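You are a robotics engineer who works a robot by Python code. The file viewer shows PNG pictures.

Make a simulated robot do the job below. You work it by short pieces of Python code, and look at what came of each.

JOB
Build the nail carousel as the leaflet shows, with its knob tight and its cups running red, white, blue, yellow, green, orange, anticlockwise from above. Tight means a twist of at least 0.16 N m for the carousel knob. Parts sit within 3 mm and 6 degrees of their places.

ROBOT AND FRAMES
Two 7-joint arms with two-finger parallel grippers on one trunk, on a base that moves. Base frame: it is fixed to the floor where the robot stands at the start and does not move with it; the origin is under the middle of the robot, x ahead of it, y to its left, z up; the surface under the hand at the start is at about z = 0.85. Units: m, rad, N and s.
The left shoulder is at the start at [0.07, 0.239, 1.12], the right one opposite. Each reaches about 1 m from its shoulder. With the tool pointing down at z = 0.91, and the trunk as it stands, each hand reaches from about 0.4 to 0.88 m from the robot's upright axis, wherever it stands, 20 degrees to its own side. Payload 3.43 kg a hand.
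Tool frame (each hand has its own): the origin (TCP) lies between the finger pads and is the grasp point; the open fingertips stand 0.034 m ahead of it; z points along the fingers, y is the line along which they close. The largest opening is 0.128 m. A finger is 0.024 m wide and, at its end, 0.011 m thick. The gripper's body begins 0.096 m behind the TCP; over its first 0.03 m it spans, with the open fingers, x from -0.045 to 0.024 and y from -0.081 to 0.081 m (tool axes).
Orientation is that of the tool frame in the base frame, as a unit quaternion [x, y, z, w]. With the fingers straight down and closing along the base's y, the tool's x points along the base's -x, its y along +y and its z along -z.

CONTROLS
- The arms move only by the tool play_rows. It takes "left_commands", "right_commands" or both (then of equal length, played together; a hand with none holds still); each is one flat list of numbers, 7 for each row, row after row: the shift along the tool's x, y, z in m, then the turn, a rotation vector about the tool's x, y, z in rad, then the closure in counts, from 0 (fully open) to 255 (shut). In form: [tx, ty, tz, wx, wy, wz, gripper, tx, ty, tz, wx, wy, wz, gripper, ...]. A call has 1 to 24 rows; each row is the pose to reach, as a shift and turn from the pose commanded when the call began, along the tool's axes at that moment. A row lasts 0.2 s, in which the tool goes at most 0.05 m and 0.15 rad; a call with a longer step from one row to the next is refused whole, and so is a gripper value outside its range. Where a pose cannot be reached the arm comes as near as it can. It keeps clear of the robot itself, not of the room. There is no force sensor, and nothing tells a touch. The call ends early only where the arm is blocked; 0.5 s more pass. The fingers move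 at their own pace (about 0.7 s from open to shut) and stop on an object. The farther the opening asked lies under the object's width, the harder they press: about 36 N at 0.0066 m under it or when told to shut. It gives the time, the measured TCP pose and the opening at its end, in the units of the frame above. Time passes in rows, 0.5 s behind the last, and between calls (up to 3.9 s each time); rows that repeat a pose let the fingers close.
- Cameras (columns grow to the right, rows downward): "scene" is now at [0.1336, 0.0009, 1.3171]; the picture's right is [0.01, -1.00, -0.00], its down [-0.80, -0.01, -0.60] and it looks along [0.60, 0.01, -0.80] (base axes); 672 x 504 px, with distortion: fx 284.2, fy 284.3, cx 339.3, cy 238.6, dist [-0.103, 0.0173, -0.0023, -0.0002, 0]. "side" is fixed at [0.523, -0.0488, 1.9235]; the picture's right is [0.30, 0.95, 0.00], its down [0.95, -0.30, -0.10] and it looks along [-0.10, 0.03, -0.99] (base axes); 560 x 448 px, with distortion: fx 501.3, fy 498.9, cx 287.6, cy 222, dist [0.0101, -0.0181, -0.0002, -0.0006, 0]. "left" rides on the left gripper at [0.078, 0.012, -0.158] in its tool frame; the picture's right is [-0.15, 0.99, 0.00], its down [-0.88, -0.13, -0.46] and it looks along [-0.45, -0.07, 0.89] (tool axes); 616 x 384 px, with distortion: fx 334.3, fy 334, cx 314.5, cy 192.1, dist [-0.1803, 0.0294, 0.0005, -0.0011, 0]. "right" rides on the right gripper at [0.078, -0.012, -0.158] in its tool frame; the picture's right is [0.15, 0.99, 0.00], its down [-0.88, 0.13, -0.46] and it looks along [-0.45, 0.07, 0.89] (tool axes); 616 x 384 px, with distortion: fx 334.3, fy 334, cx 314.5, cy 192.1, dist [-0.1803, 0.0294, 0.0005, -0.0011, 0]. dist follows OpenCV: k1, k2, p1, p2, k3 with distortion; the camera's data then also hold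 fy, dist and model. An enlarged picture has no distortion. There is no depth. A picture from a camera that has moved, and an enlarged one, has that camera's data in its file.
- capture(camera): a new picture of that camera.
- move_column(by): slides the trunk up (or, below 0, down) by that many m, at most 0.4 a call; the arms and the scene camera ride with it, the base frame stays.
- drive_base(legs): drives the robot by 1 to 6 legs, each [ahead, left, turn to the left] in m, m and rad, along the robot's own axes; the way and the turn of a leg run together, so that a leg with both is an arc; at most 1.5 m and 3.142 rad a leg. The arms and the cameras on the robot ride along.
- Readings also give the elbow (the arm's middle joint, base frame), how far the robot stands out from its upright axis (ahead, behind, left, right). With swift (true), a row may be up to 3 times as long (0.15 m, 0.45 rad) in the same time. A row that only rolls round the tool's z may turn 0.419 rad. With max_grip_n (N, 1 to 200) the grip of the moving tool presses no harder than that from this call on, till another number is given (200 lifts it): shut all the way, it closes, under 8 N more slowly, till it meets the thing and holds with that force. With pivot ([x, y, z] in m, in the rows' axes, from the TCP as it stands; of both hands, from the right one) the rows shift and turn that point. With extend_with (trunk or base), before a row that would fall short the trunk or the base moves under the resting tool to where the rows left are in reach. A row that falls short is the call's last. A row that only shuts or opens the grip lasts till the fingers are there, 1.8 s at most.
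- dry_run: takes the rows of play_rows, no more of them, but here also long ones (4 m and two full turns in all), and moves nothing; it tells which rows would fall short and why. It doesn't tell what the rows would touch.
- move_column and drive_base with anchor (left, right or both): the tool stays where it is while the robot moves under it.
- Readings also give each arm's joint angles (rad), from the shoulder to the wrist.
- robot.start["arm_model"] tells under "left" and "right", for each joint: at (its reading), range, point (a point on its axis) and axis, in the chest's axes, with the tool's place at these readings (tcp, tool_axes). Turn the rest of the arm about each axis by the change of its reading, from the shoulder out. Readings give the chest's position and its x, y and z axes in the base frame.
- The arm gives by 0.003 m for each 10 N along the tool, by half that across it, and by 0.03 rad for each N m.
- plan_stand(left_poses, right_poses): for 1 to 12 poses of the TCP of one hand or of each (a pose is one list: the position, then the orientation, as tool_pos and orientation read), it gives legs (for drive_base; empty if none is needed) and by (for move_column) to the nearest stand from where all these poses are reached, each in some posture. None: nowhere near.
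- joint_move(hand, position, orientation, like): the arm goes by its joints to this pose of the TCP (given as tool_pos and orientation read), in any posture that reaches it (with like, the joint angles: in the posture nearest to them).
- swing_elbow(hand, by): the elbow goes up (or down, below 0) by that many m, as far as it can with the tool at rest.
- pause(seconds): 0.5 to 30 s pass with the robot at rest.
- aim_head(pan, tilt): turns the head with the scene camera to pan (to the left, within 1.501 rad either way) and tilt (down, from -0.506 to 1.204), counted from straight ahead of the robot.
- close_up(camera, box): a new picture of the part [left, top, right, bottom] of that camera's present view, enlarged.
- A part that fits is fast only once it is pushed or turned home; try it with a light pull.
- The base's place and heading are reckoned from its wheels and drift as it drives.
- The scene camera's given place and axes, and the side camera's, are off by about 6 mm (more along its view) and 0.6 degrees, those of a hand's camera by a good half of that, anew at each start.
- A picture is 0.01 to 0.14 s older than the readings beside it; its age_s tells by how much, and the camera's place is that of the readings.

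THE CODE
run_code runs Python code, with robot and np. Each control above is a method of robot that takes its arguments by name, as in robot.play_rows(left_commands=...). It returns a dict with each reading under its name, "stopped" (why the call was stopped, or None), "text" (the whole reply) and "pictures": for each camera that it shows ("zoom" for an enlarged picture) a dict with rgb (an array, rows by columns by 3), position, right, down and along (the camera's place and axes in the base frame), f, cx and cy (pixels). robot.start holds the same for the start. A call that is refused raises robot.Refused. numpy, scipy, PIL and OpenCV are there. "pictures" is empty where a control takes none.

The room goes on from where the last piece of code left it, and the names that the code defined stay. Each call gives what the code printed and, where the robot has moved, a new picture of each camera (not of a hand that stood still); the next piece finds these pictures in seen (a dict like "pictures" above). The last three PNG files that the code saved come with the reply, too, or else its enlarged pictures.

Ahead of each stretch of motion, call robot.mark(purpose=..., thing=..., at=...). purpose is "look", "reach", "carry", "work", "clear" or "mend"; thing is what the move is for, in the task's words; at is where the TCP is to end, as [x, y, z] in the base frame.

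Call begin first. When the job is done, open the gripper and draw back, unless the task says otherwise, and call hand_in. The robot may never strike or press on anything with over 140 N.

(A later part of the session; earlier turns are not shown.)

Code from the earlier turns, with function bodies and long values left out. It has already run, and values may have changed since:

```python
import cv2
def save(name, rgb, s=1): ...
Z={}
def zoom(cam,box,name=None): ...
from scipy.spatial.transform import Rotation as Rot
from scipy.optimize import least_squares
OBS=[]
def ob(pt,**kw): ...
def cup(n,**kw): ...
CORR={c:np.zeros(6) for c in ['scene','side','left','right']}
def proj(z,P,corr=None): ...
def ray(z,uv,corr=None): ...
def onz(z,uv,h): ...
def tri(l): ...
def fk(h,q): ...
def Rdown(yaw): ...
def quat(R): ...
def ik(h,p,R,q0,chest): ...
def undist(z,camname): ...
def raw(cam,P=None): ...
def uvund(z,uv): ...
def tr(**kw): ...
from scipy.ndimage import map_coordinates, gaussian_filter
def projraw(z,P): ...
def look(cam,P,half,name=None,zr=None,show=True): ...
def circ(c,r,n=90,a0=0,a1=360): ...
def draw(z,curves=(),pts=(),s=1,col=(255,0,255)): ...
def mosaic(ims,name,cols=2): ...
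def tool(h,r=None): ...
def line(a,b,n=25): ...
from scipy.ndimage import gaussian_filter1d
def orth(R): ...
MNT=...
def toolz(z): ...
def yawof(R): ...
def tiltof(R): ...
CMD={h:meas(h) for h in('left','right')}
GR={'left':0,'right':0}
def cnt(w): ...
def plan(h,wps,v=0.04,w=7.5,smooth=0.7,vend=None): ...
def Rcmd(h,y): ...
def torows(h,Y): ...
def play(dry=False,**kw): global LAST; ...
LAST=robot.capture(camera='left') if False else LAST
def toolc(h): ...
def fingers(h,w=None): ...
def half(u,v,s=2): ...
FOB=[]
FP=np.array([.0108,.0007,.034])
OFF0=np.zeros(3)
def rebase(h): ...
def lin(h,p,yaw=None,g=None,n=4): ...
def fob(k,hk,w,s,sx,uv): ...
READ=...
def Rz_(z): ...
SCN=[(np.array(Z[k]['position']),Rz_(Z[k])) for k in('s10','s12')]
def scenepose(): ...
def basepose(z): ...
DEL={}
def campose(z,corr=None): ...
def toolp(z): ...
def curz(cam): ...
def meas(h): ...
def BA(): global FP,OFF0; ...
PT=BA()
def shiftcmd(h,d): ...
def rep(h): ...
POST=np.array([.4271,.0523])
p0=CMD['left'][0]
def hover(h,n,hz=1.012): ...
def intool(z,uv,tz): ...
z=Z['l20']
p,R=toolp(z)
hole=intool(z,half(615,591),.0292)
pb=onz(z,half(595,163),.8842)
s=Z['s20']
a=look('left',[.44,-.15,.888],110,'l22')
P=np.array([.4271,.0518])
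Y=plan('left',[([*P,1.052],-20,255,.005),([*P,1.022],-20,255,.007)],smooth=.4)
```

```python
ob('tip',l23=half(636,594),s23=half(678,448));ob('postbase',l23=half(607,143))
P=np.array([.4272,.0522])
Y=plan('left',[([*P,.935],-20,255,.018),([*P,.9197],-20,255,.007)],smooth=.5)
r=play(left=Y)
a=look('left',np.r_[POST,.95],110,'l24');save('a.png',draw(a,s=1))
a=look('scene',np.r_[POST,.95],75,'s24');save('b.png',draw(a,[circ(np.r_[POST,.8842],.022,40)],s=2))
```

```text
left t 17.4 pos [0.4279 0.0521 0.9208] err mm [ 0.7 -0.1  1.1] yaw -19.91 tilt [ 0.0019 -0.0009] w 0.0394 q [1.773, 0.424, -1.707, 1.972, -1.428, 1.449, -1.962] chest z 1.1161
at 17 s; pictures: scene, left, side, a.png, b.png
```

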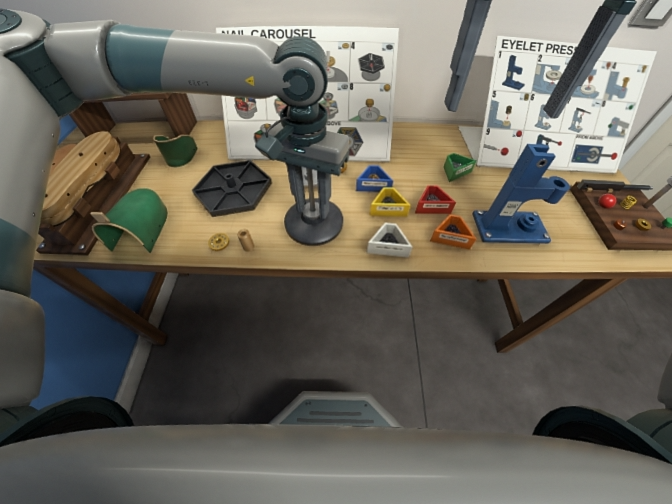

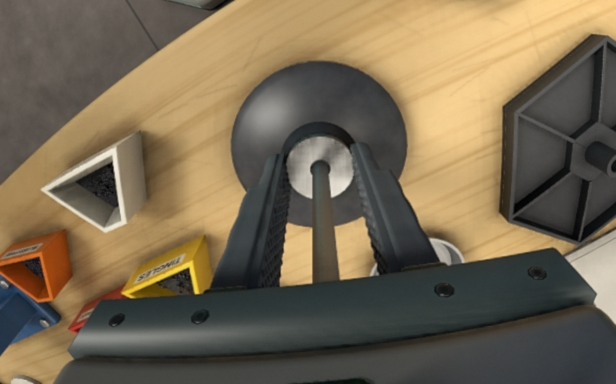

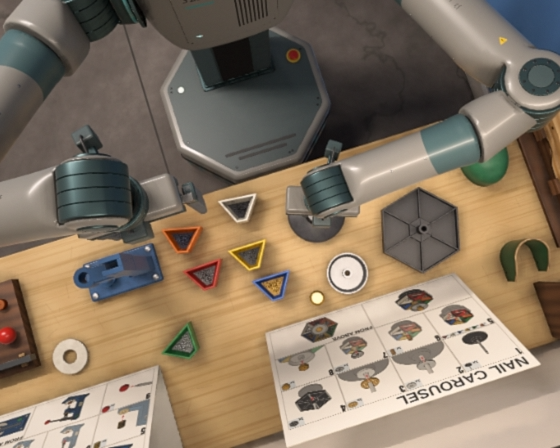

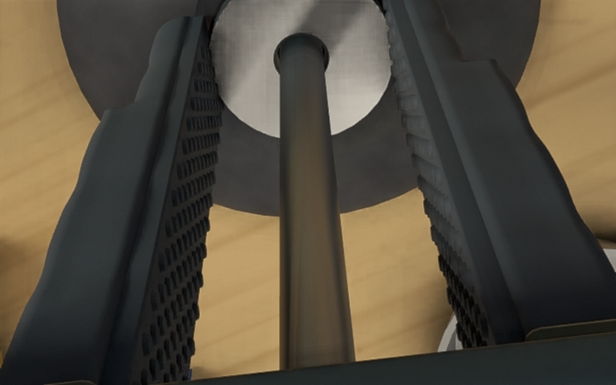

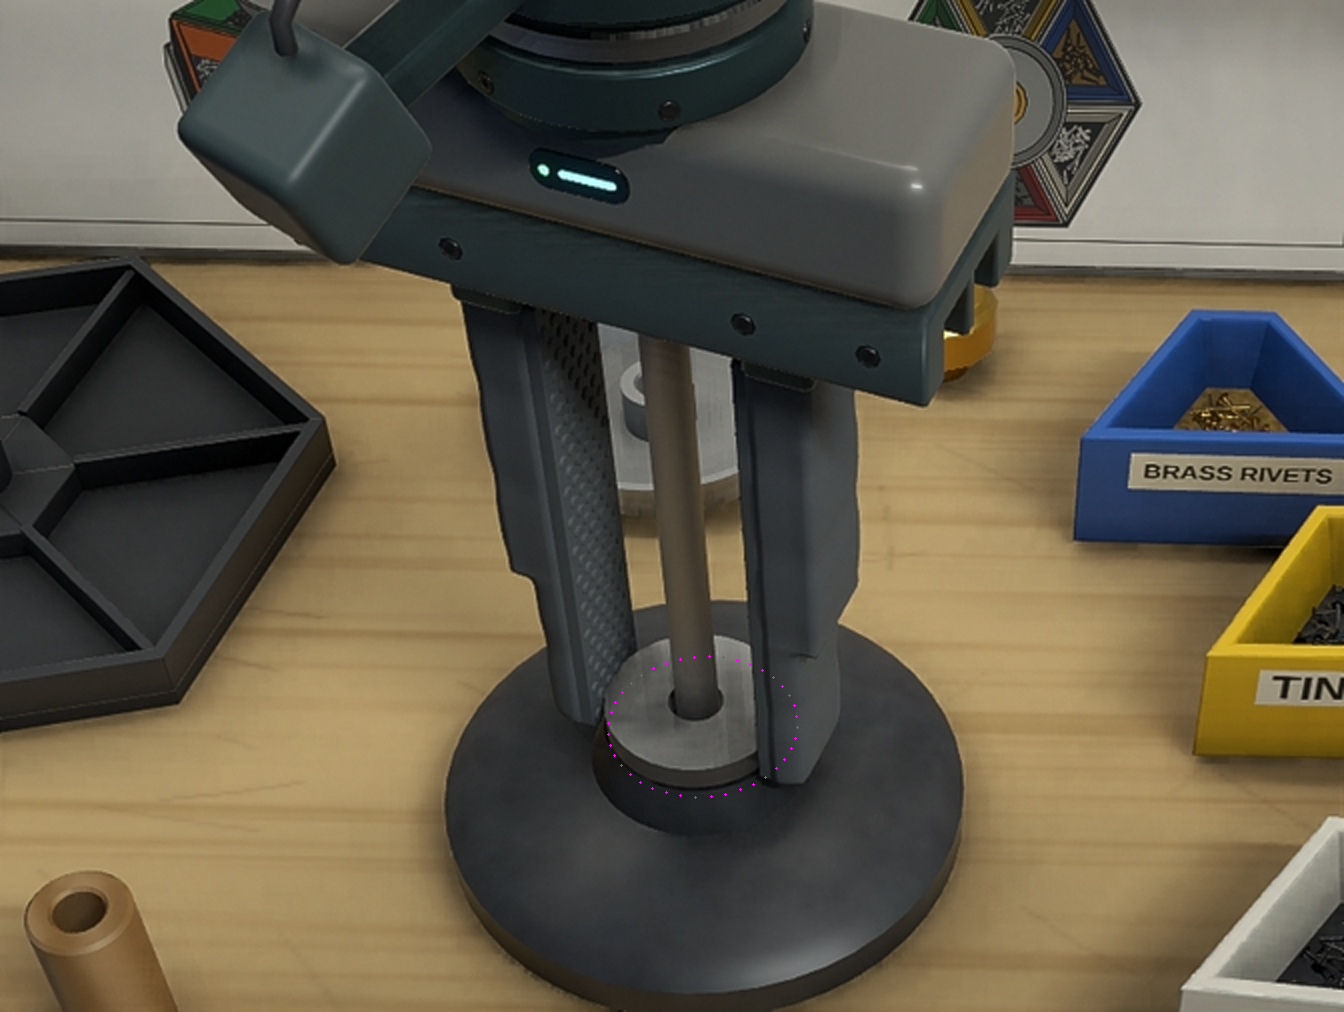

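```python
def basepose(z):
    p=np.array(z['position'],float);k=(z['cam'],z['st'])
    if k in READ: p=p+0.5*(READ[k]-toolz(z)[0])
    return p,Rz_(z)
def campose(z,corr=None):
    p,R=basepose(z);d=DEL.get((z['cam'],z.get('st')))
    if d is not None: p=p+d[:3];R=Rot.from_rotvec(d[3:]).as_matrix()@R
    c=CORR[z['cam']];return p+R@c[:3],R@Rot.from_rotvec(c[3:]).as_matrix()
import inspect
def BA():
    global FP,OFF0
    names=sorted({o[0] for o in OBS if sum(p[0]==o[0] for p in OBS)>1}); cams=list(CORR);O=[o for o in OBS if o[0] in names]
    P0=np.array([tri([(Z[k],uv) for n,k,uv in O if n==m]) for m in names])
    sig={'scene':(.004,.007),'side':(.004,.007),'left':(.0022,.004),'right':(.0022,.004)}
    keys=sorted({o[1] for o in O}|{o[0] for o in FOB}|{o[1] for o in FOB})
    sts=sorted({(Z[k]['cam'],Z[k]['st']) for k in keys if Z[k]['cam']!='side'})
    base={k:basepose(Z[k]) for k in keys};n0=30+6*len(sts)
    SG=np.array([[.0005]*3+[.0006]*3 if s[0]=='scene' else [.0006]*3+[.0012]*3 for s in sts])
    def f(x):
        fp=x[24:27];of=x[27:30];P=dict(zip(names,x[n0:].reshape(-1,3)));Ro=Rot.from_rotvec([0,0,of[2]]).as_matrix()
        D=x[30:n0].reshape(-1,6);DR=Rot.from_rotvec(D[:,3:]).as_matrix();C=x[:24].reshape(4,6);CR=Rot.from_rotvec(C[:,3:]).as_matrix();cp={};tp={}
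        for k in keys:
            p,R=base[k];c=Z[k]['cam'];s=(c,Z[k]['st'])
            if s in sts: j=sts.index(s);p=p+D[j,:3];R=DR[j]@R
            if s[1]==0 and c!='side': p=Ro@p+[of[0],of[1],0];R=Ro@R
            if c in MNT: Rt=R@MNT[c][1].T;tp[k]=(p-Rt@MNT[c][0],Rt)
            i=cams.index(c);cp[k]=(p+R@C[i,:3],R@CR[i])
        def e(k,X,uv,s0):
            z=Z[k];q=(X-cp[k][0])@cp[k][1];sg=np.hypot(1.0,s0*z['f']/q[2])
            return (z['f']*q[:2]/q[2]+[z['cx'],z['cy']]-uv)/sg
        r=[e(k,P[n],uv,.0001) for n,k,uv in O]
        r+=[e(k,tp[hk][0]+tp[hk][1]@[sx*fp[0],s*(w/2+fp[1]),fp[2]],uv,.00025) for k,hk,w,s,sx,uv in FOB]
        r+=[np.r_[C[i,:3]/sig[c][0],C[i,3:]/sig[c][1]] for i,c in enumerate(cams)]
        r+=[(fp-[.0112,.0007,.034])/[.001,.001,.0007],of/[.001,.001,.002],(D/SG).ravel(),(P['tip']-P['postbase'])[:2]/.0001]
        return np.concatenate(r)
    x0=np.r_[np.concatenate([CORR[c] for c in cams]),FP,OFF0,np.concatenate([DEL.get(s,np.zeros(6)) for s in sts]),P0.ravel()]
    s=least_squares(f,x0,loss='soft_l1',f_scale=2,x_scale=1e-3,max_nfev=10)
    for i,c in enumerate(cams): CORR[c]=s.x[6*i:6*i+6]
    FP=s.x[24:27];OFF0=s.x[27:30]
    for j,k in enumerate(sts): DEL[k]=s.x[30+6*j:36+6*j]
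    res=f(s.x)[:2*len(O)+2*len(FOB)].reshape(-1,2)
    print('rms',res.std(),[(o[0],o[1],r.round(1)) for o,r in zip(O+FOB,res) if np.abs(r).max()>2.5]);print(CORR,FP,OFF0)
    return dict(zip(names,s.x[n0:].reshape(-1,3)))
PT=BA()
for k in ['washer','bearing','spacer','tip','postbase','trayhub','knob','dishhub']: print(k,PT[k])
def postclear(Y,ztip=1.0125):
    out=[]
    for a,b in zip(Y[:-1],Y[1:]):
        for t in np.linspace(0,1,5):
            y=a+(b-a)*t;R=Rdown(y[3]);q=R.T@(np.r_[POST,ztip]-y[:3]);w=.128*(1-y[4]/255)/2
            dz=max(q[2]-.034,0);dx=max(abs(q[0])-.012,0);dy=max(w-abs(q[1]),abs(q[1])-w-.018,0)
            out.append(np.hypot(max(np.hypot(dx,dy)-.005,0),dz))
    return round(min(out),4)
p0=CMD['left'][0];g=cnt(.054);E=np.array([-.0014,.0008,.0005]);b=PT['bearing']
Y0=np.array([np.r_[p0-[0,0,.0005],-20,g]])
Yk=CMD['left'],GR['left'];GR['left']=g
Y=plan('left',[(p0+[0,0,.008],-20,g,.02),([.388,.066,.96],-20,g,.025),([.372,.215,.968],-20,g),(np.r_[b[:2],.94]-E,-20,g,.03),(np.r_[b[:2],.8985]-E,-20,cnt(.052),.018)],smooth=.55);GR['left']=Yk[1]
print(Y,postclear(Y))
```

```text
rms 0.6969035248783652 [('tip', 't2', array([ 0.1, -2.6])), ('yellowFL', 'r3', array([2.5, 0.1])), ('whiteBL', 't4', array([-0.7, -2.6]))]
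{'scene': array([ 0.0026,  0.0029, -0.0007, -0.0015,  0.0091, -0.0072]), 'side': array([ 0.0044, -0.0017, -0.0009, -0.0044,  0.0008,  0.0018]), 'left': array([-0.0044, -0.001 , -0.0029,  0.0012,  0.0034, -0.    ]), 'right': array([ 0.0005,  0.0004,  0.0018,  0.0043,  0.002 , -0.0019])} [0.0116 0.0009 0.034 ] [-0.001  -0.     -0.0005]
washer [0.3564 0.3065 0.8547]
bearing [0.3696 0.2427 0.8547]
spacer [0.3603 0.1787 0.8937]
tip [0.4271 0.0521 1.0122]
postbase [0.4271 0.0521 0.8839]
trayhub [0.5277 0.2516 0.8886]
knob [ 0.5951 -0.0022  0.8745]
dishhub [0.5669 0.0742 0.8626]
[[  0.4247   0.0531   0.9264 -20.     147.    ]
 [  0.4126   0.0574   0.9395 -20.     147.    ]
 [  0.3962   0.0661   0.9531 -20.     147.    ]
 [  0.3861   0.0903   0.9607 -20.     147.    ]
 [  0.3815   0.127    0.9633 -20.     147.    ]
 [  0.3774   0.165    0.9653 -20.     147.    ]
 [  0.3736   0.2012   0.9649 -20.     147.0005]
 [  0.3716   0.2273   0.953  -20.     147.0562]
 [  0.3711   0.2398   0.9343 -20.     147.7099]
 [  0.371    0.2418   0.9168 -20.     149.1943]
 [  0.371    0.2419   0.9027 -20.     150.5474]
 [  0.371    0.2419   0.898  -20.     151.    ]] 0.022
at 17 s; pictures: none, as the robot has not moved
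```

```python
robot.mark(purpose="clear",thing="washer",at=[.388,.066,.96])
play(left=Y0)
robot.mark(purpose="reach",thing="bearing",at=[.3696,.2427,.8843])
Y=plan('left',[(p0+[0,0,.008],-20,g,.02),([.388,.066,.96],-20,g,.025),([.372,.215,.968],-20,g),(np.r_[b[:2],.94]-E,-20,g,.03),(np.r_[b[:2],.895]-E,-20,cnt(.052),.02),(np.r_[b[:2],.8845]-E,-20,cnt(.052),.007)],smooth=.55)
play(left=Y)
a=look('left',PT['bearing'],75,'l25');save('a.png',draw(a,fingers('left'),pts=[PT['bearing']],s=2))
a=look('scene',[.39,.15,.865],70,'s25');save('b.png',draw(a,fingers('left')+[circ(np.r_[POST,.8892],.021,40)],pts=[PT['spacer'],PT['bearing'],PT['tip']],s=2))
```

```text
left t 18.0 pos [0.4259 0.0544 0.9193] err mm [-1.3  2.2  0.1] yaw -19.89 tilt [0.0016 0.0005] w 0.0546 q [1.772, 0.428, -1.709, 1.976, -1.429, 1.449, -1.962] chest z 1.1174
left t 20.9 pos [0.3679 0.2421 0.8839] err mm [-3.1  0.3 -0.1] yaw -19.88 tilt [-0.0019  0.0036] w 0.0528 q [1.724, 0.92, -1.756, 2.285, -1.543, 1.466, -2.136] chest z 1.1185
at 21 s; pictures: scene, left, side, a.png, b.png
```

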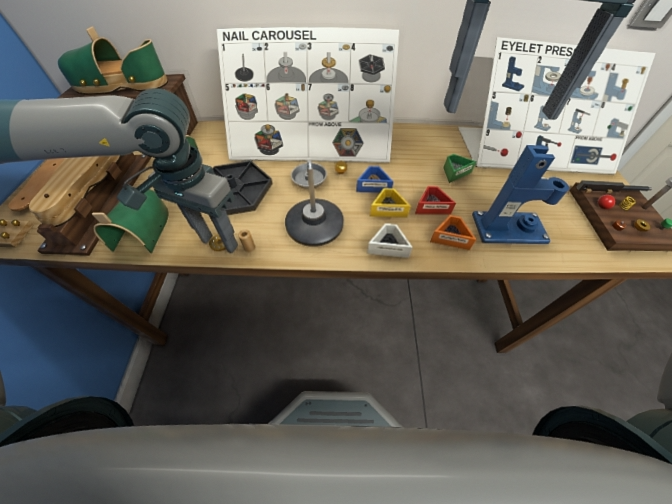

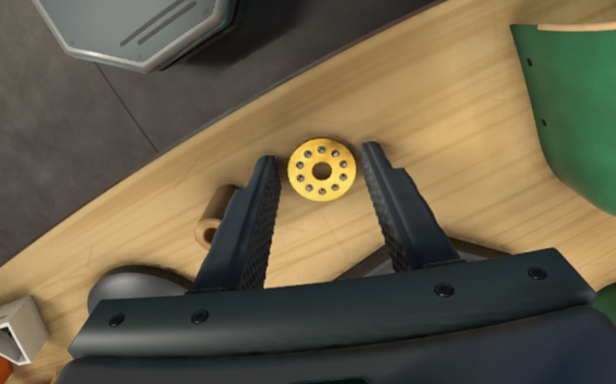

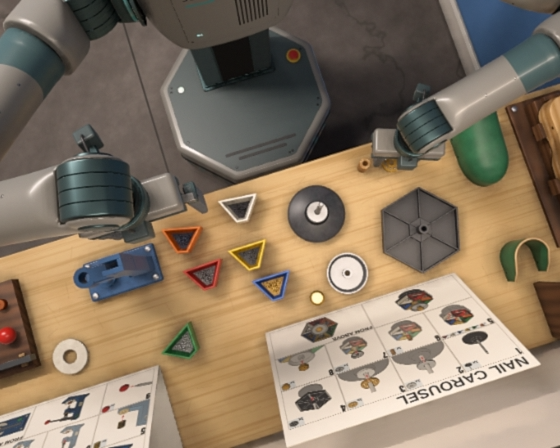

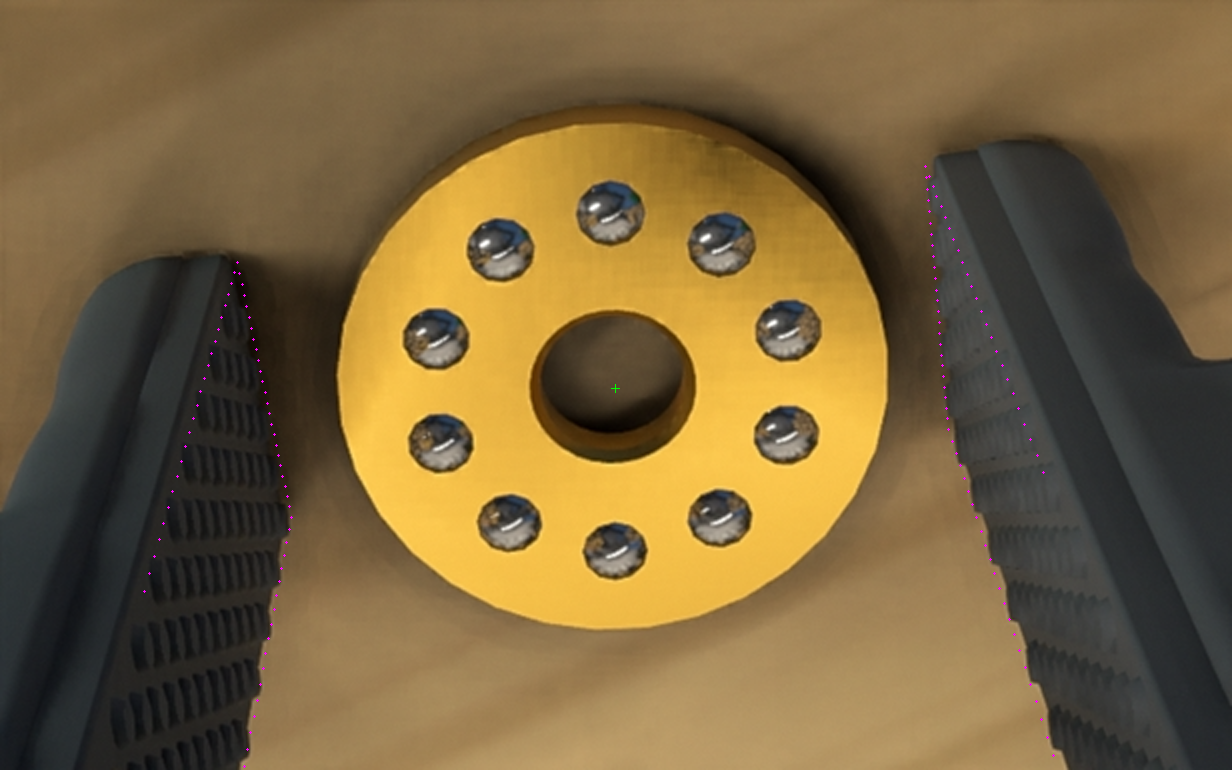

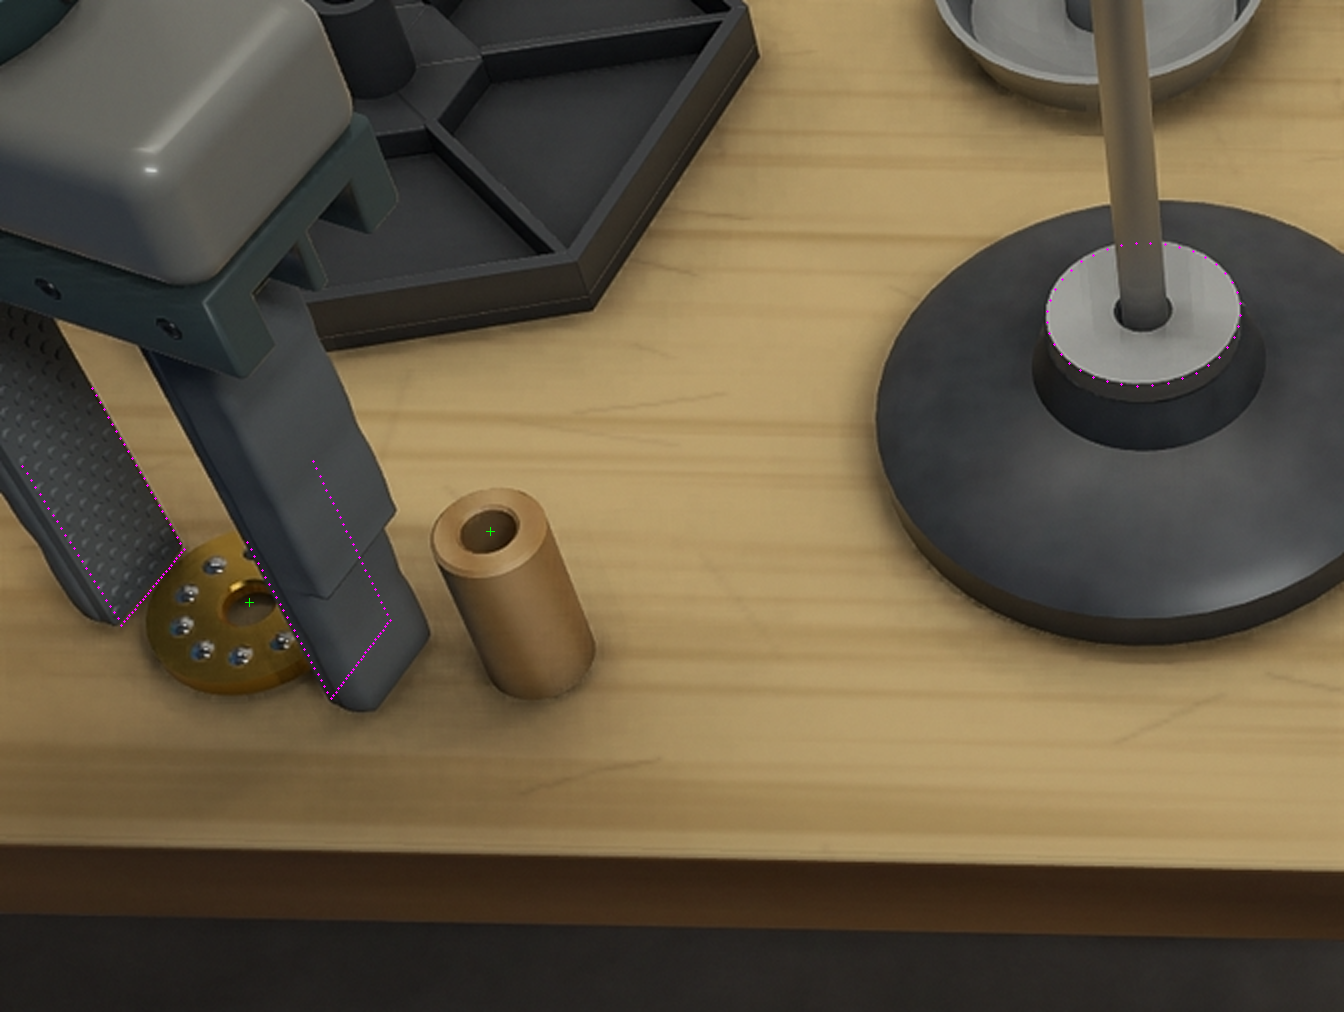

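```python
p=CMD['left'][0]+[.0012,.0003,0]
r=play(left=np.array([np.r_[p,-20,cnt(.048)],np.r_[p,-20,255]]),max_grip_n=20)
assert .036<LAST['left_grip_width']<.043
z=look('left',PT['bearing'],75,'l26');ims=[draw(z)]
robot.mark(purpose="carry",thing="bearing",at=[.427,.052,.925])
p0=CMD['left'][0];P=np.array([.4271,.0522])
Y=plan('left',[(p0+[0,0,.05],-20,255,.025),([.392,.18,1.06],-20,255),([.422,.07,1.08],-20,255),([*P,1.072],-20,255,.015),([*P,1.056],-20,255,.01)])
r=play(left=Y)
def hover(h,n,zb=.8892,rb=.021,hz=1.012):
    T=np.r_[POST,1.0122];B=np.r_[POST,zb]
    a=look(h,np.r_[POST,hz-.05],90,h[0]+n);save('a.png',draw(a,[circ(B,rb,40),circ(B,.005,12),circ(T,.003,12)],s=2))
    a=look('scene',np.r_[POST,hz],56,'s'+n);save('b.png',draw(a,[circ(T,.003,12)],s=2))
POST=np.array([.4271,.0521])
hover('left','27')
```

```text
left t 22.4 pos [0.3699 0.2439 0.884 ] err mm [-2.3  1.8 -0. ] yaw -20.05 tilt [-0.0001  0.0025] w 0.0405 q [1.723, 0.925, -1.754, 2.279, -1.546, 1.464, -2.147] chest z 1.1185
left t 25.7 pos [0.4246 0.053  1.055 ] err mm [-2.5  0.8 -1. ] yaw -19.81 tilt [ 0.0012 -0.0003] w 0.0002 q [1.963, 0.419, -1.595, 1.88, -1.192, 1.592, -2.03] chest z 1.1198
at 26 s; pictures: scene, left, side, a.png, b.png
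```

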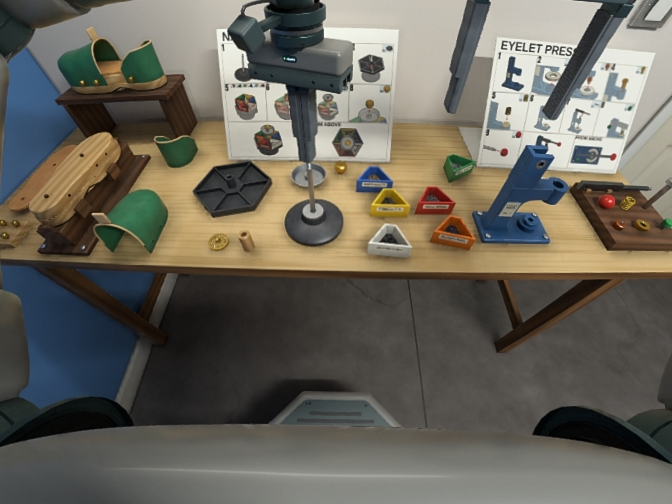

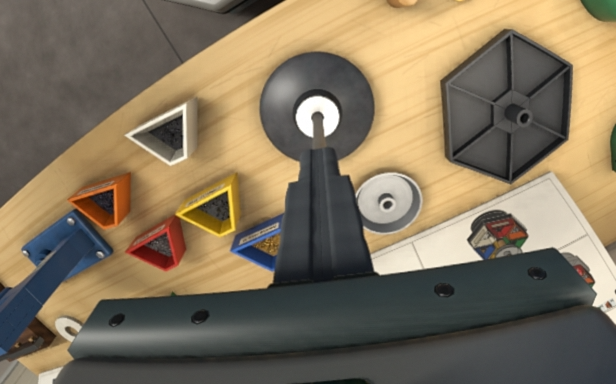

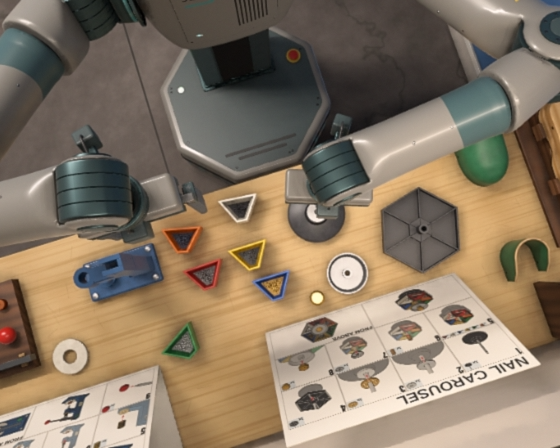

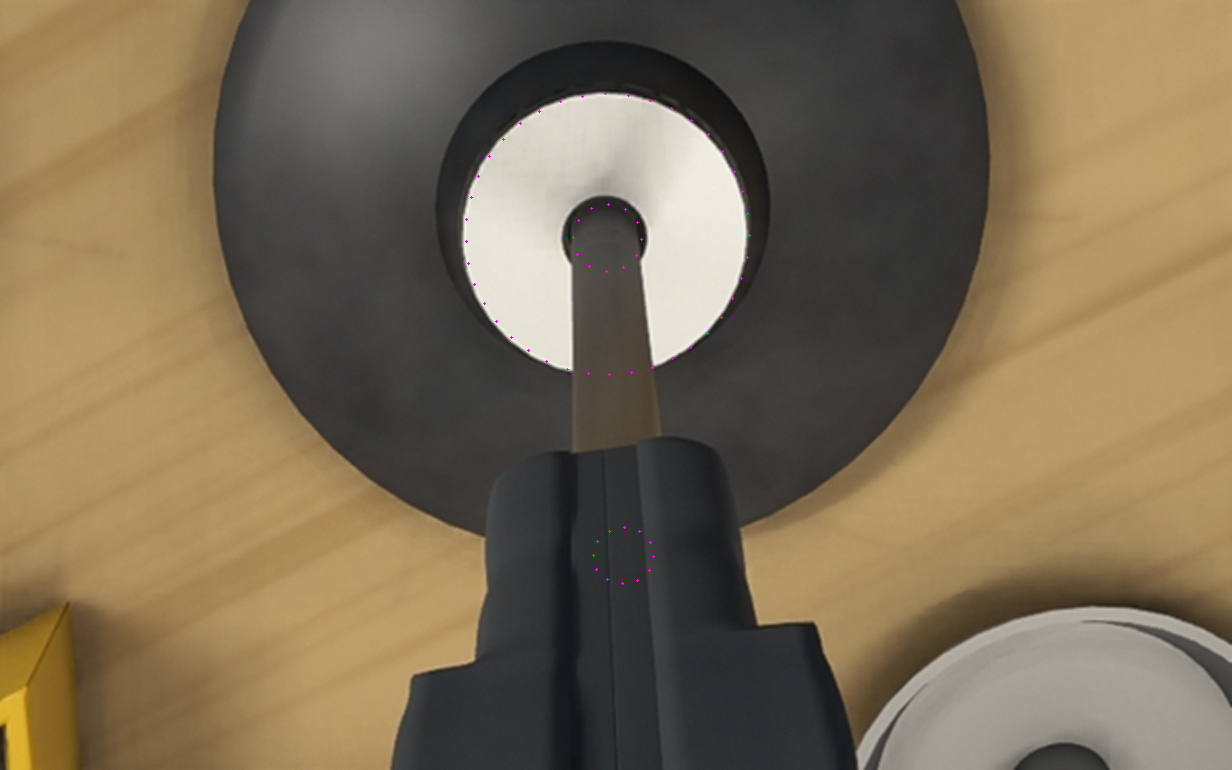

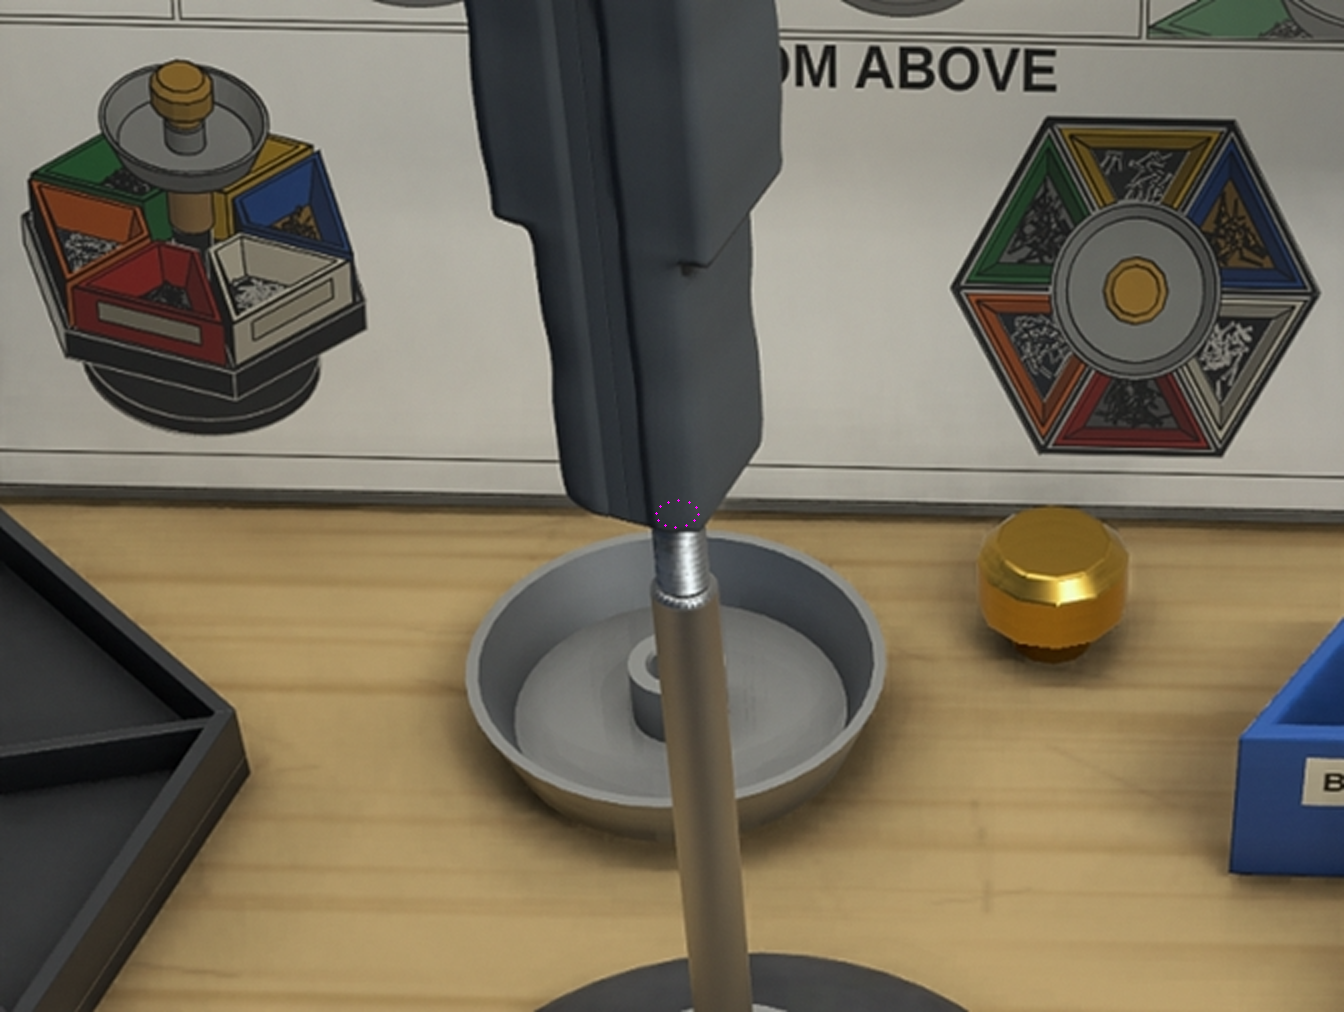

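```python
save('a.png',np.hstack([cv2.resize(Z['l15']['rgb'],None,fx=1.5,fy=1.5),cv2.resize(Z['l26']['rgb'],None,fx=1.5,fy=1.5)]))
a=look('scene',PT['bearing'],40,'s28');b=PT['bearing'];save('b.png',draw(a,[circ(b,.021,40),circ(np.r_[b[:2],.8497],.021,20,90,270)],pts=[PT['spacer'],PT['bearing']],s=2))
print(intool(Z['l26'],(307,192),.029))
```

```text
[ 0.0002 -0.0014  0.029 ]
at 26 s; pictures: a.png, b.png
```

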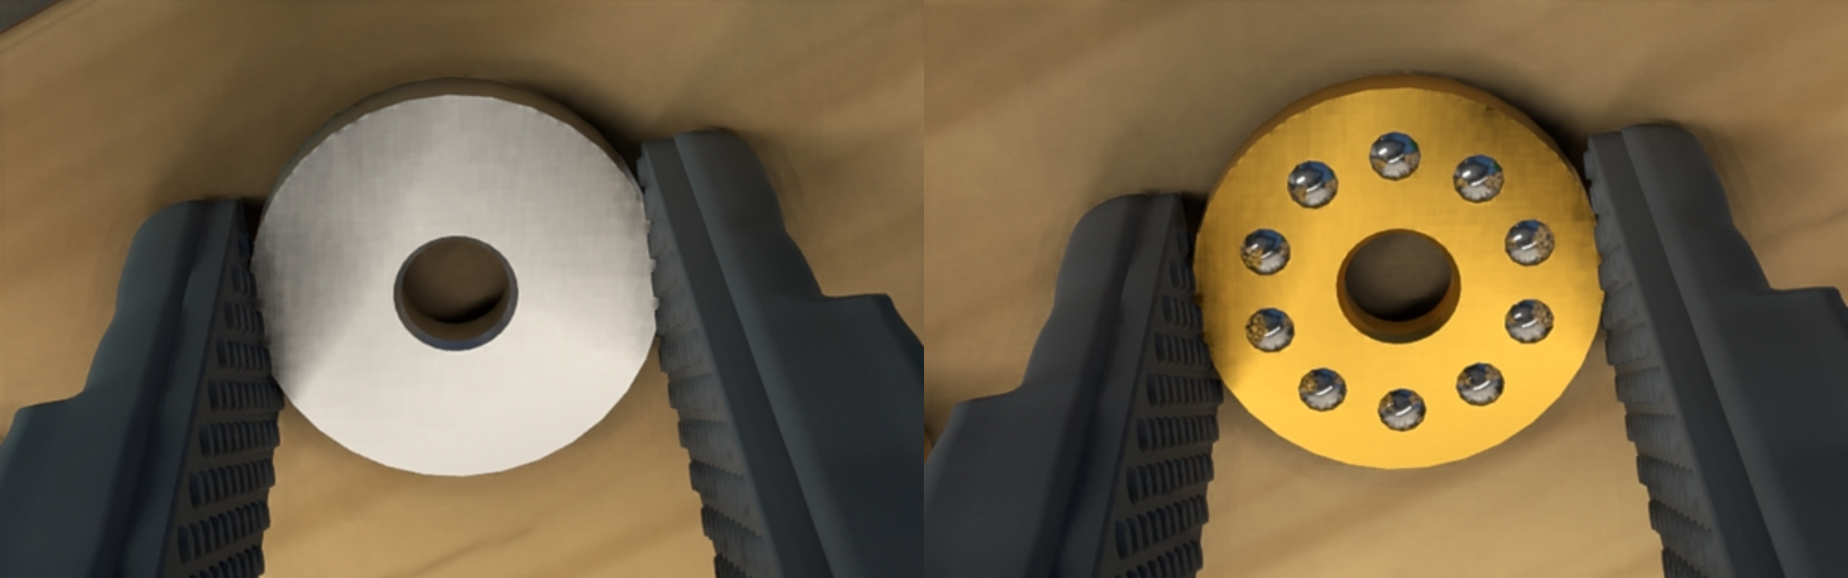

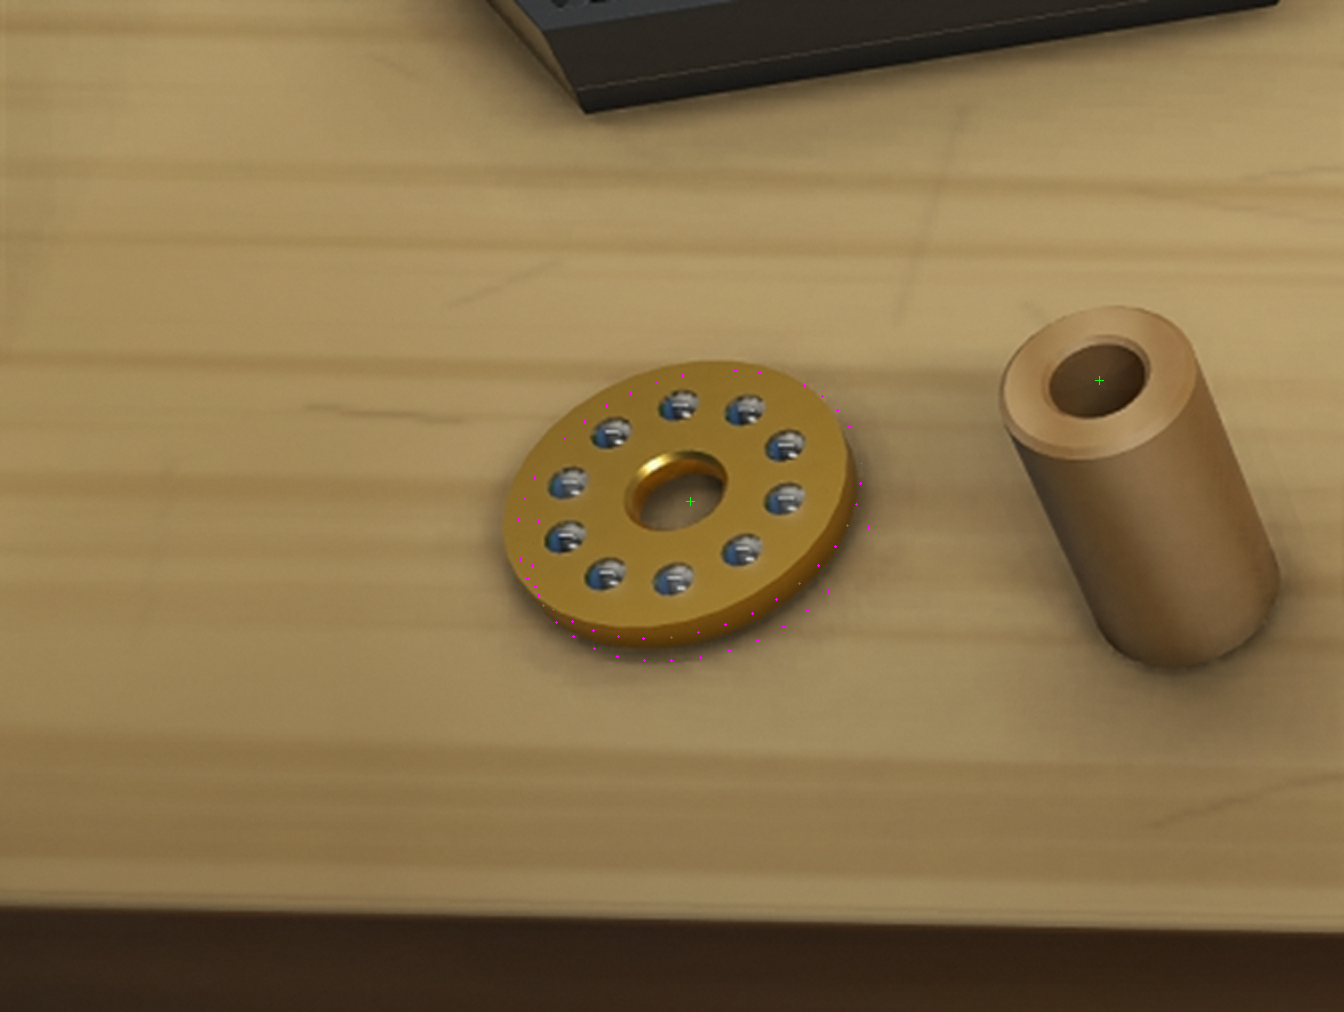

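```python
def fitcirc(z,c,r,w=6,a0=0,a1=360,n=120,fixr=False,it=2):
    g=gaussian_filter(z['rgb'].astype(float),(0.8,0.8,0));c=np.array(c,float);H,W=g.shape[:2]
    for _ in range(it):
        C=circ(c,r,n,a0,a1);U=proj(z,C);N=proj(z,circ(c,r*1.01,n,a0,a1))-U;T=proj(z,circ(c,r,n,a0+.5,a1+.5))-U
        T/=np.linalg.norm(T,axis=1)[:,None];N=np.c_[T[:,1],-T[:,0]];s=np.arange(-w,w+.01,.25);pts=[]
        for u,nn in zip(U,N):
            q=u+s[:,None]*nn
            if q.min()<0 or q[:,0].max()>W-1 or q[:,1].max()>H-1: continue
            v=np.stack([map_coordinates(g[...,k],[q[:,1],q[:,0]],order=1) for k in range(3)],1)
            d=np.linalg.norm(np.gradient(gaussian_filter1d(v,2,axis=0),axis=0),axis=1);i=d.argmax()
            if 0<i<len(s)-1 and d[i]>.6: pts.append(onz(z,q[i],c[2])[:2])
        pts=np.array(pts)
        sol=least_squares(lambda x:(np.linalg.norm(pts-x[:2],axis=1)-(r if fixr else x[2]))/.0001,np.r_[c[:2],r],loss='cauchy',x_scale=1e-3)
        c[:2]=sol.x[:2];r=r if fixr else sol.x[2];w=max(3,w*.6)
    return c,r,np.median(np.abs(sol.fun))*.1
for k,uv in[('l15',(304,195)),('l26',(317,191)),('l13',half(645,390)),('l25',half(613,386))]:
    z=Z[k];p,R=toolp(z);c=p+R@intool(z,uv,.029);c,r,e=fitcirc(z,c,.021,8);print(k,R.T@(c-p),round(r*2000,2),e,p)
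for k in('t1','s10','s1'):
    for n in('washer','bearing'):
        c,r,e=fitcirc(Z[k],PT[n],.021,3);print(k,n,c,round(r*2000,2),e)
save('a.png',cv2.resize(Z['s1']['rgb'][260:450,50:440],None,fx=4,fy=4,interpolation=cv2.INTER_CUBIC))
save('b.png',cv2.resize(Z['r2']['rgb'][120:270,390:616],None,fx=5,fy=5,interpolation=cv2.INTER_CUBIC))
```

```text
l15 [ 0.0001 -0.      0.029 ] 41.98 0.03915445394845653 [0.3562 0.306  0.8843]
l26 [0.0002 0.     0.029 ] 41.93 0.037869546751957354 [0.3699 0.2439 0.884 ]
l13 [ 0.0019 -0.0008  0.029 ] 41.5 0.030289632921178325 [0.3576 0.3071 0.8867]
l25 [-0.0014  0.0008  0.029 ] 41.96 0.03043698564376973 [0.3679 0.2421 0.8839]
t1 washer [0.3564 0.3067 0.8547] 41.95 0.006289494512607546
t1 bearing [0.3693 0.2426 0.8547] 41.91 0.08458228521933744
s10 washer [0.3566 0.3069 0.8547] 41.97 0.003834294076462269
s10 bearing [0.3696 0.2428 0.8547] 41.95 0.00509060150207831
s1 washer [0.3573 0.307  0.8547] 41.98 0.03563009563596793
s1 bearing [0.3703 0.2429 0.8547] 41.95 0.01151285694152987
at 26 s; pictures: a.png, b.png
```

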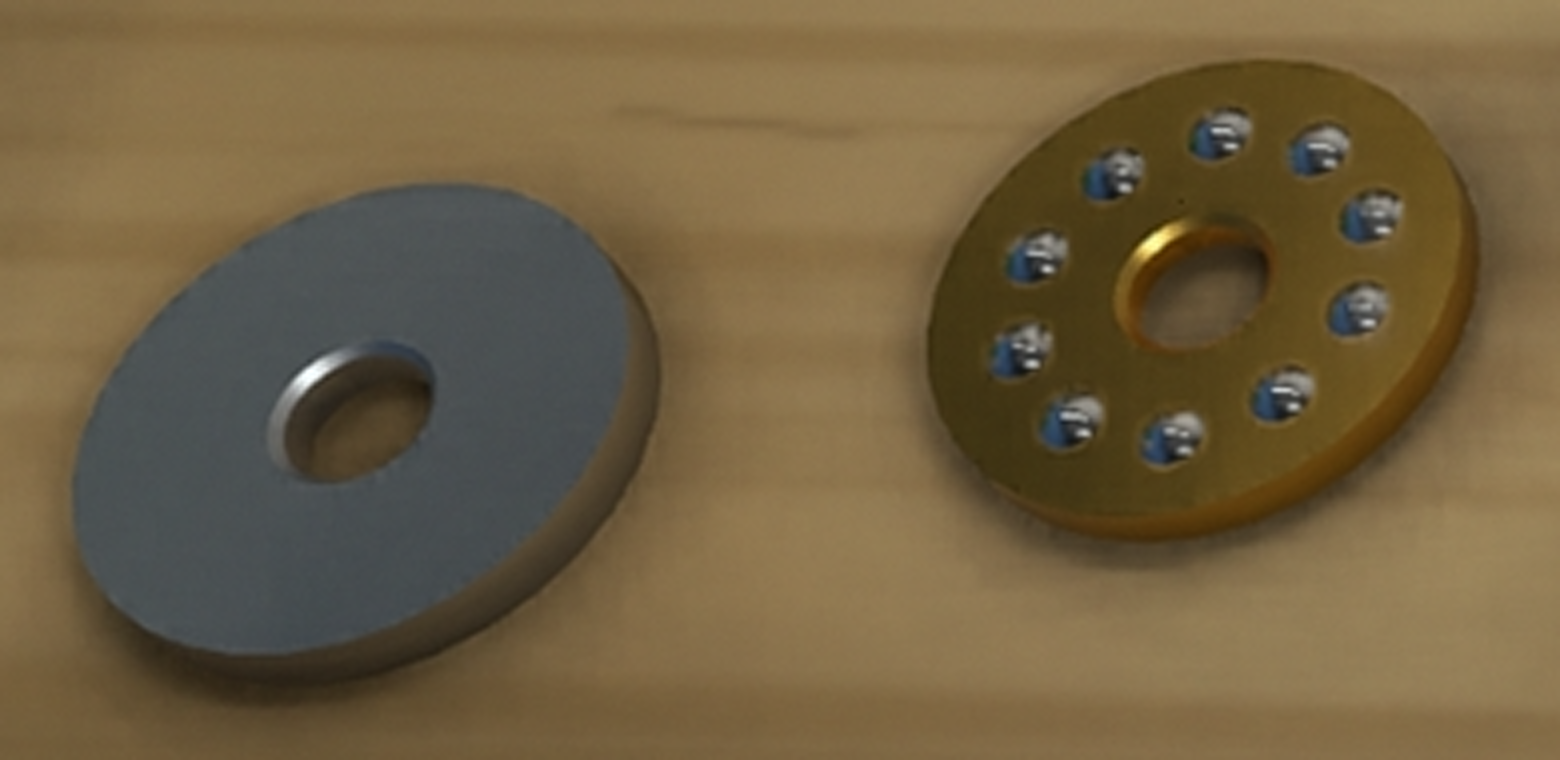

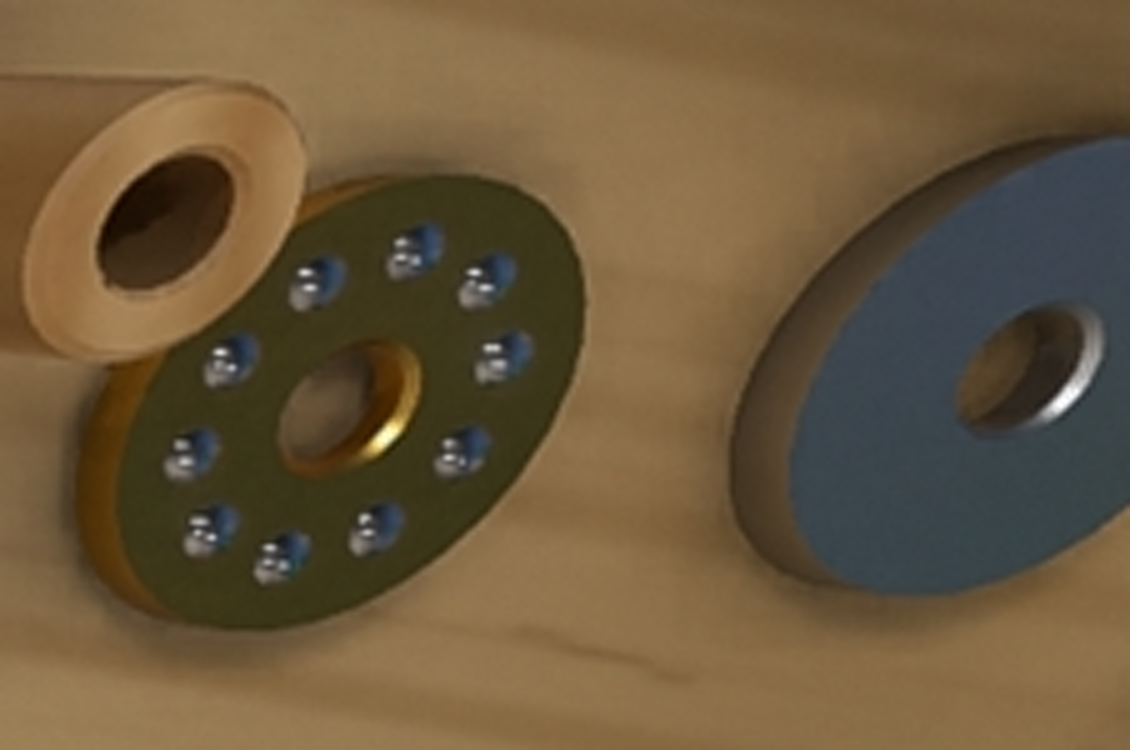

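```python
def fitz(z,c,r,a0,a1,w=3):
    c2,_,e=fitcirc(z,c,r,w,a0,a1,n=60,fixr=True);o,d=ray(z,proj(z,c2));t=((np.array(c[:2])-o[:2])@d[:2])/(d[:2]@d[:2]);return (o+t*d)[2],e
for k,a0 in(('s10',160),('s1',170),('l13',100),('l26',100)):
    for n in('washer','bearing'):
        if (k,n) in[('l13','bearing'),('l26','washer')]: continue
        c0=PT[n] if k!='l26' else np.array([.3699,.2439,.8547])
        c,r,e=fitcirc(Z[k],c0,.021,3 if k[0]=='s' else 6)
        print(k,n,c,fitz(Z[k],c-[0,0,.0055 if n=='washer' else .0042],.021,a0,a0+110))
c,r,e=fitcirc(Z['s28'],PT['bearing']+[.001,.001,0],.021,6);print(c,r,e)
cs,r,e=fitcirc(Z['s28'],PT['spacer'],.0101,3);print(cs,r,e,fitz(Z['s28'],np.r_[cs[:2],.849],.011,150,270))
BE=c.copy()
```

```text
s10 washer [0.3566 0.3069 0.8547] (np.float64(0.8487488275725549), np.float64(0.004645079810889838))
s10 bearing [0.3696 0.2428 0.8547] (np.float64(0.8500194047397167), np.float64(0.09898725206359399))
s1 washer [0.3573 0.307  0.8547] (np.float64(0.8487512163553026), np.float64(0.08133642901261494))
s1 bearing [0.3703 0.2429 0.8547] (np.float64(0.8501437786955903), np.float64(0.012121245905809958))
l13 washer [0.3565 0.3065 0.8547] (np.float64(0.8487158076152346), np.float64(0.03747460823502746))
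l26 bearing [0.3698 0.244  0.8547] (np.float64(0.8502668230373116), np.float64(0.03916672503732205))
[0.3712 0.2449 0.8547] 0.02097538131689778 0.03154340223546909
[0.361  0.1793 0.8937] 0.010575249062285151 0.06474565206595478 (np.float64(0.8485408905607157), np.float64(0.17710272894002832))
at 26 s; pictures: none, as the robot has not moved
```

```python
robot.mark(purpose="mend",thing="bearing",at=[.3705,.2443,.883])
g=cnt(.054);t=np.array([.3727,.2427])
Y=plan('left',[([.42,.075,1.066],-20,230,.025),([.378,.225,.97],-20,g),([*t,.93],-20,g,.03),([*t,.894],-20,cnt(.052),.02),([*t,.8830],-20,cnt(.050),.007)],smooth=.55)
print(postclear(Y));play(left=Y)
z=look('left',PT['bearing'],75,'l29');p,R=toolp(z);c,r,e=fitcirc(z,[.3705,.2443,p[2]-.028],.021,16);print(R.T@(c-p),r*2000,e)
save('a.png',draw(z,[circ(c,r,40)]))
```

```text
0.0102
left t 29.1 pos [0.3715 0.245  0.8842] err mm [-1.2  2.3  1.2] yaw -20.02 tilt [-0.0032  0.0006] w 0.0513 q [1.733, 0.927, -1.765, 2.272, -1.539, 1.459, -2.155] chest z 1.1192
[ 0.0003 -0.0008  0.028 ] 41.740622452476074 0.02358055150149599
at 29 s; pictures: scene, left, side, a.png
```

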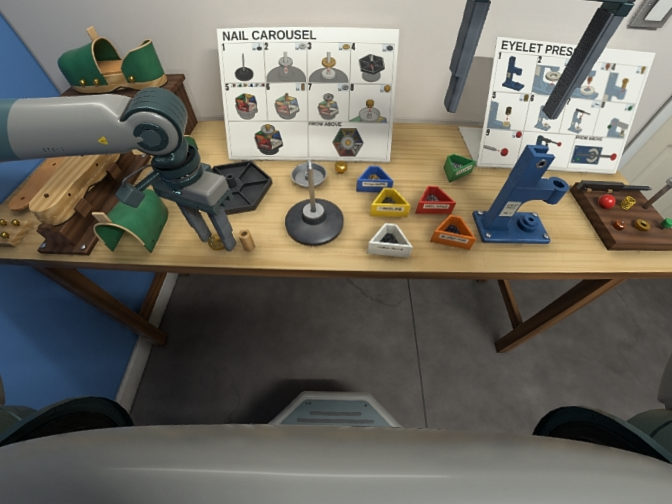

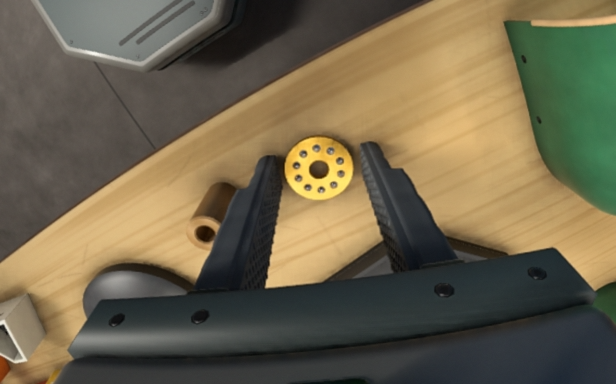

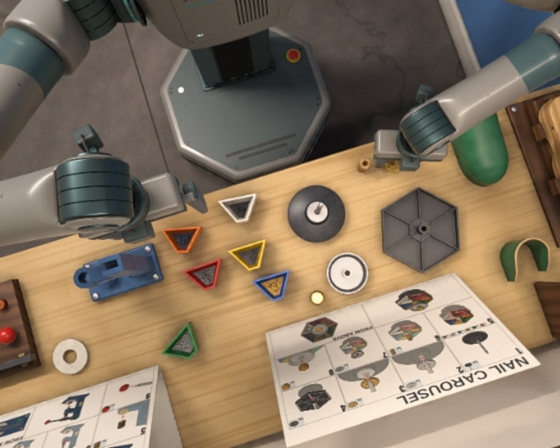

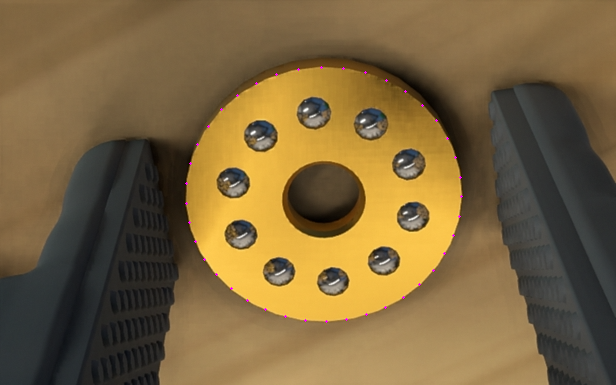

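```python
p=CMD['left'][0]+[-.0003,-.0006,.0005]
r=play(left=np.array([np.r_[p,-20,cnt(.047)],np.r_[p,-20,255],np.r_[p,-20,255]]),max_grip_n=200)
def inhand(h,name,tz,r0,w=16,hf=75,D=None,xy=(0,0)):
    p,R=meas(h);z=look(h,p+R@[xy[0],xy[1],tz],hf,name);c,r,e=fitcirc(z,p+R@[xy[0],xy[1],tz],r0,w);q=R.T@(c-p)
    print('in hand',q,'dia',round(r*2000,2),'fit',round(e,3))
    if D:
        o=campose(z)[0];c=o+(c-o)*D/(2*r);r=D/2;q=R.T@(c-p);print(' by size',q)
    return z,c,r,q
z,c,r,q=inhand('left','l30',.029,.021,D=.04196);save('a.png',draw(z,[circ(c,r,40)],s=2))
```

```text
left t 30.5 pos [0.3713 0.2436 0.8841] err mm [-1.1  1.5  0.6] yaw -19.99 tilt [-0.0039  0.0028] w 0.0392 q [1.731, 0.922, -1.763, 2.271, -1.538, 1.461, -2.152] chest z 1.1192
in hand [ 0.0001 -0.      0.029 ] dia 41.94 fit 0.027
 by size [ 0.0001 -0.      0.0291]
at 31 s; pictures: scene, left, side, a.png
```

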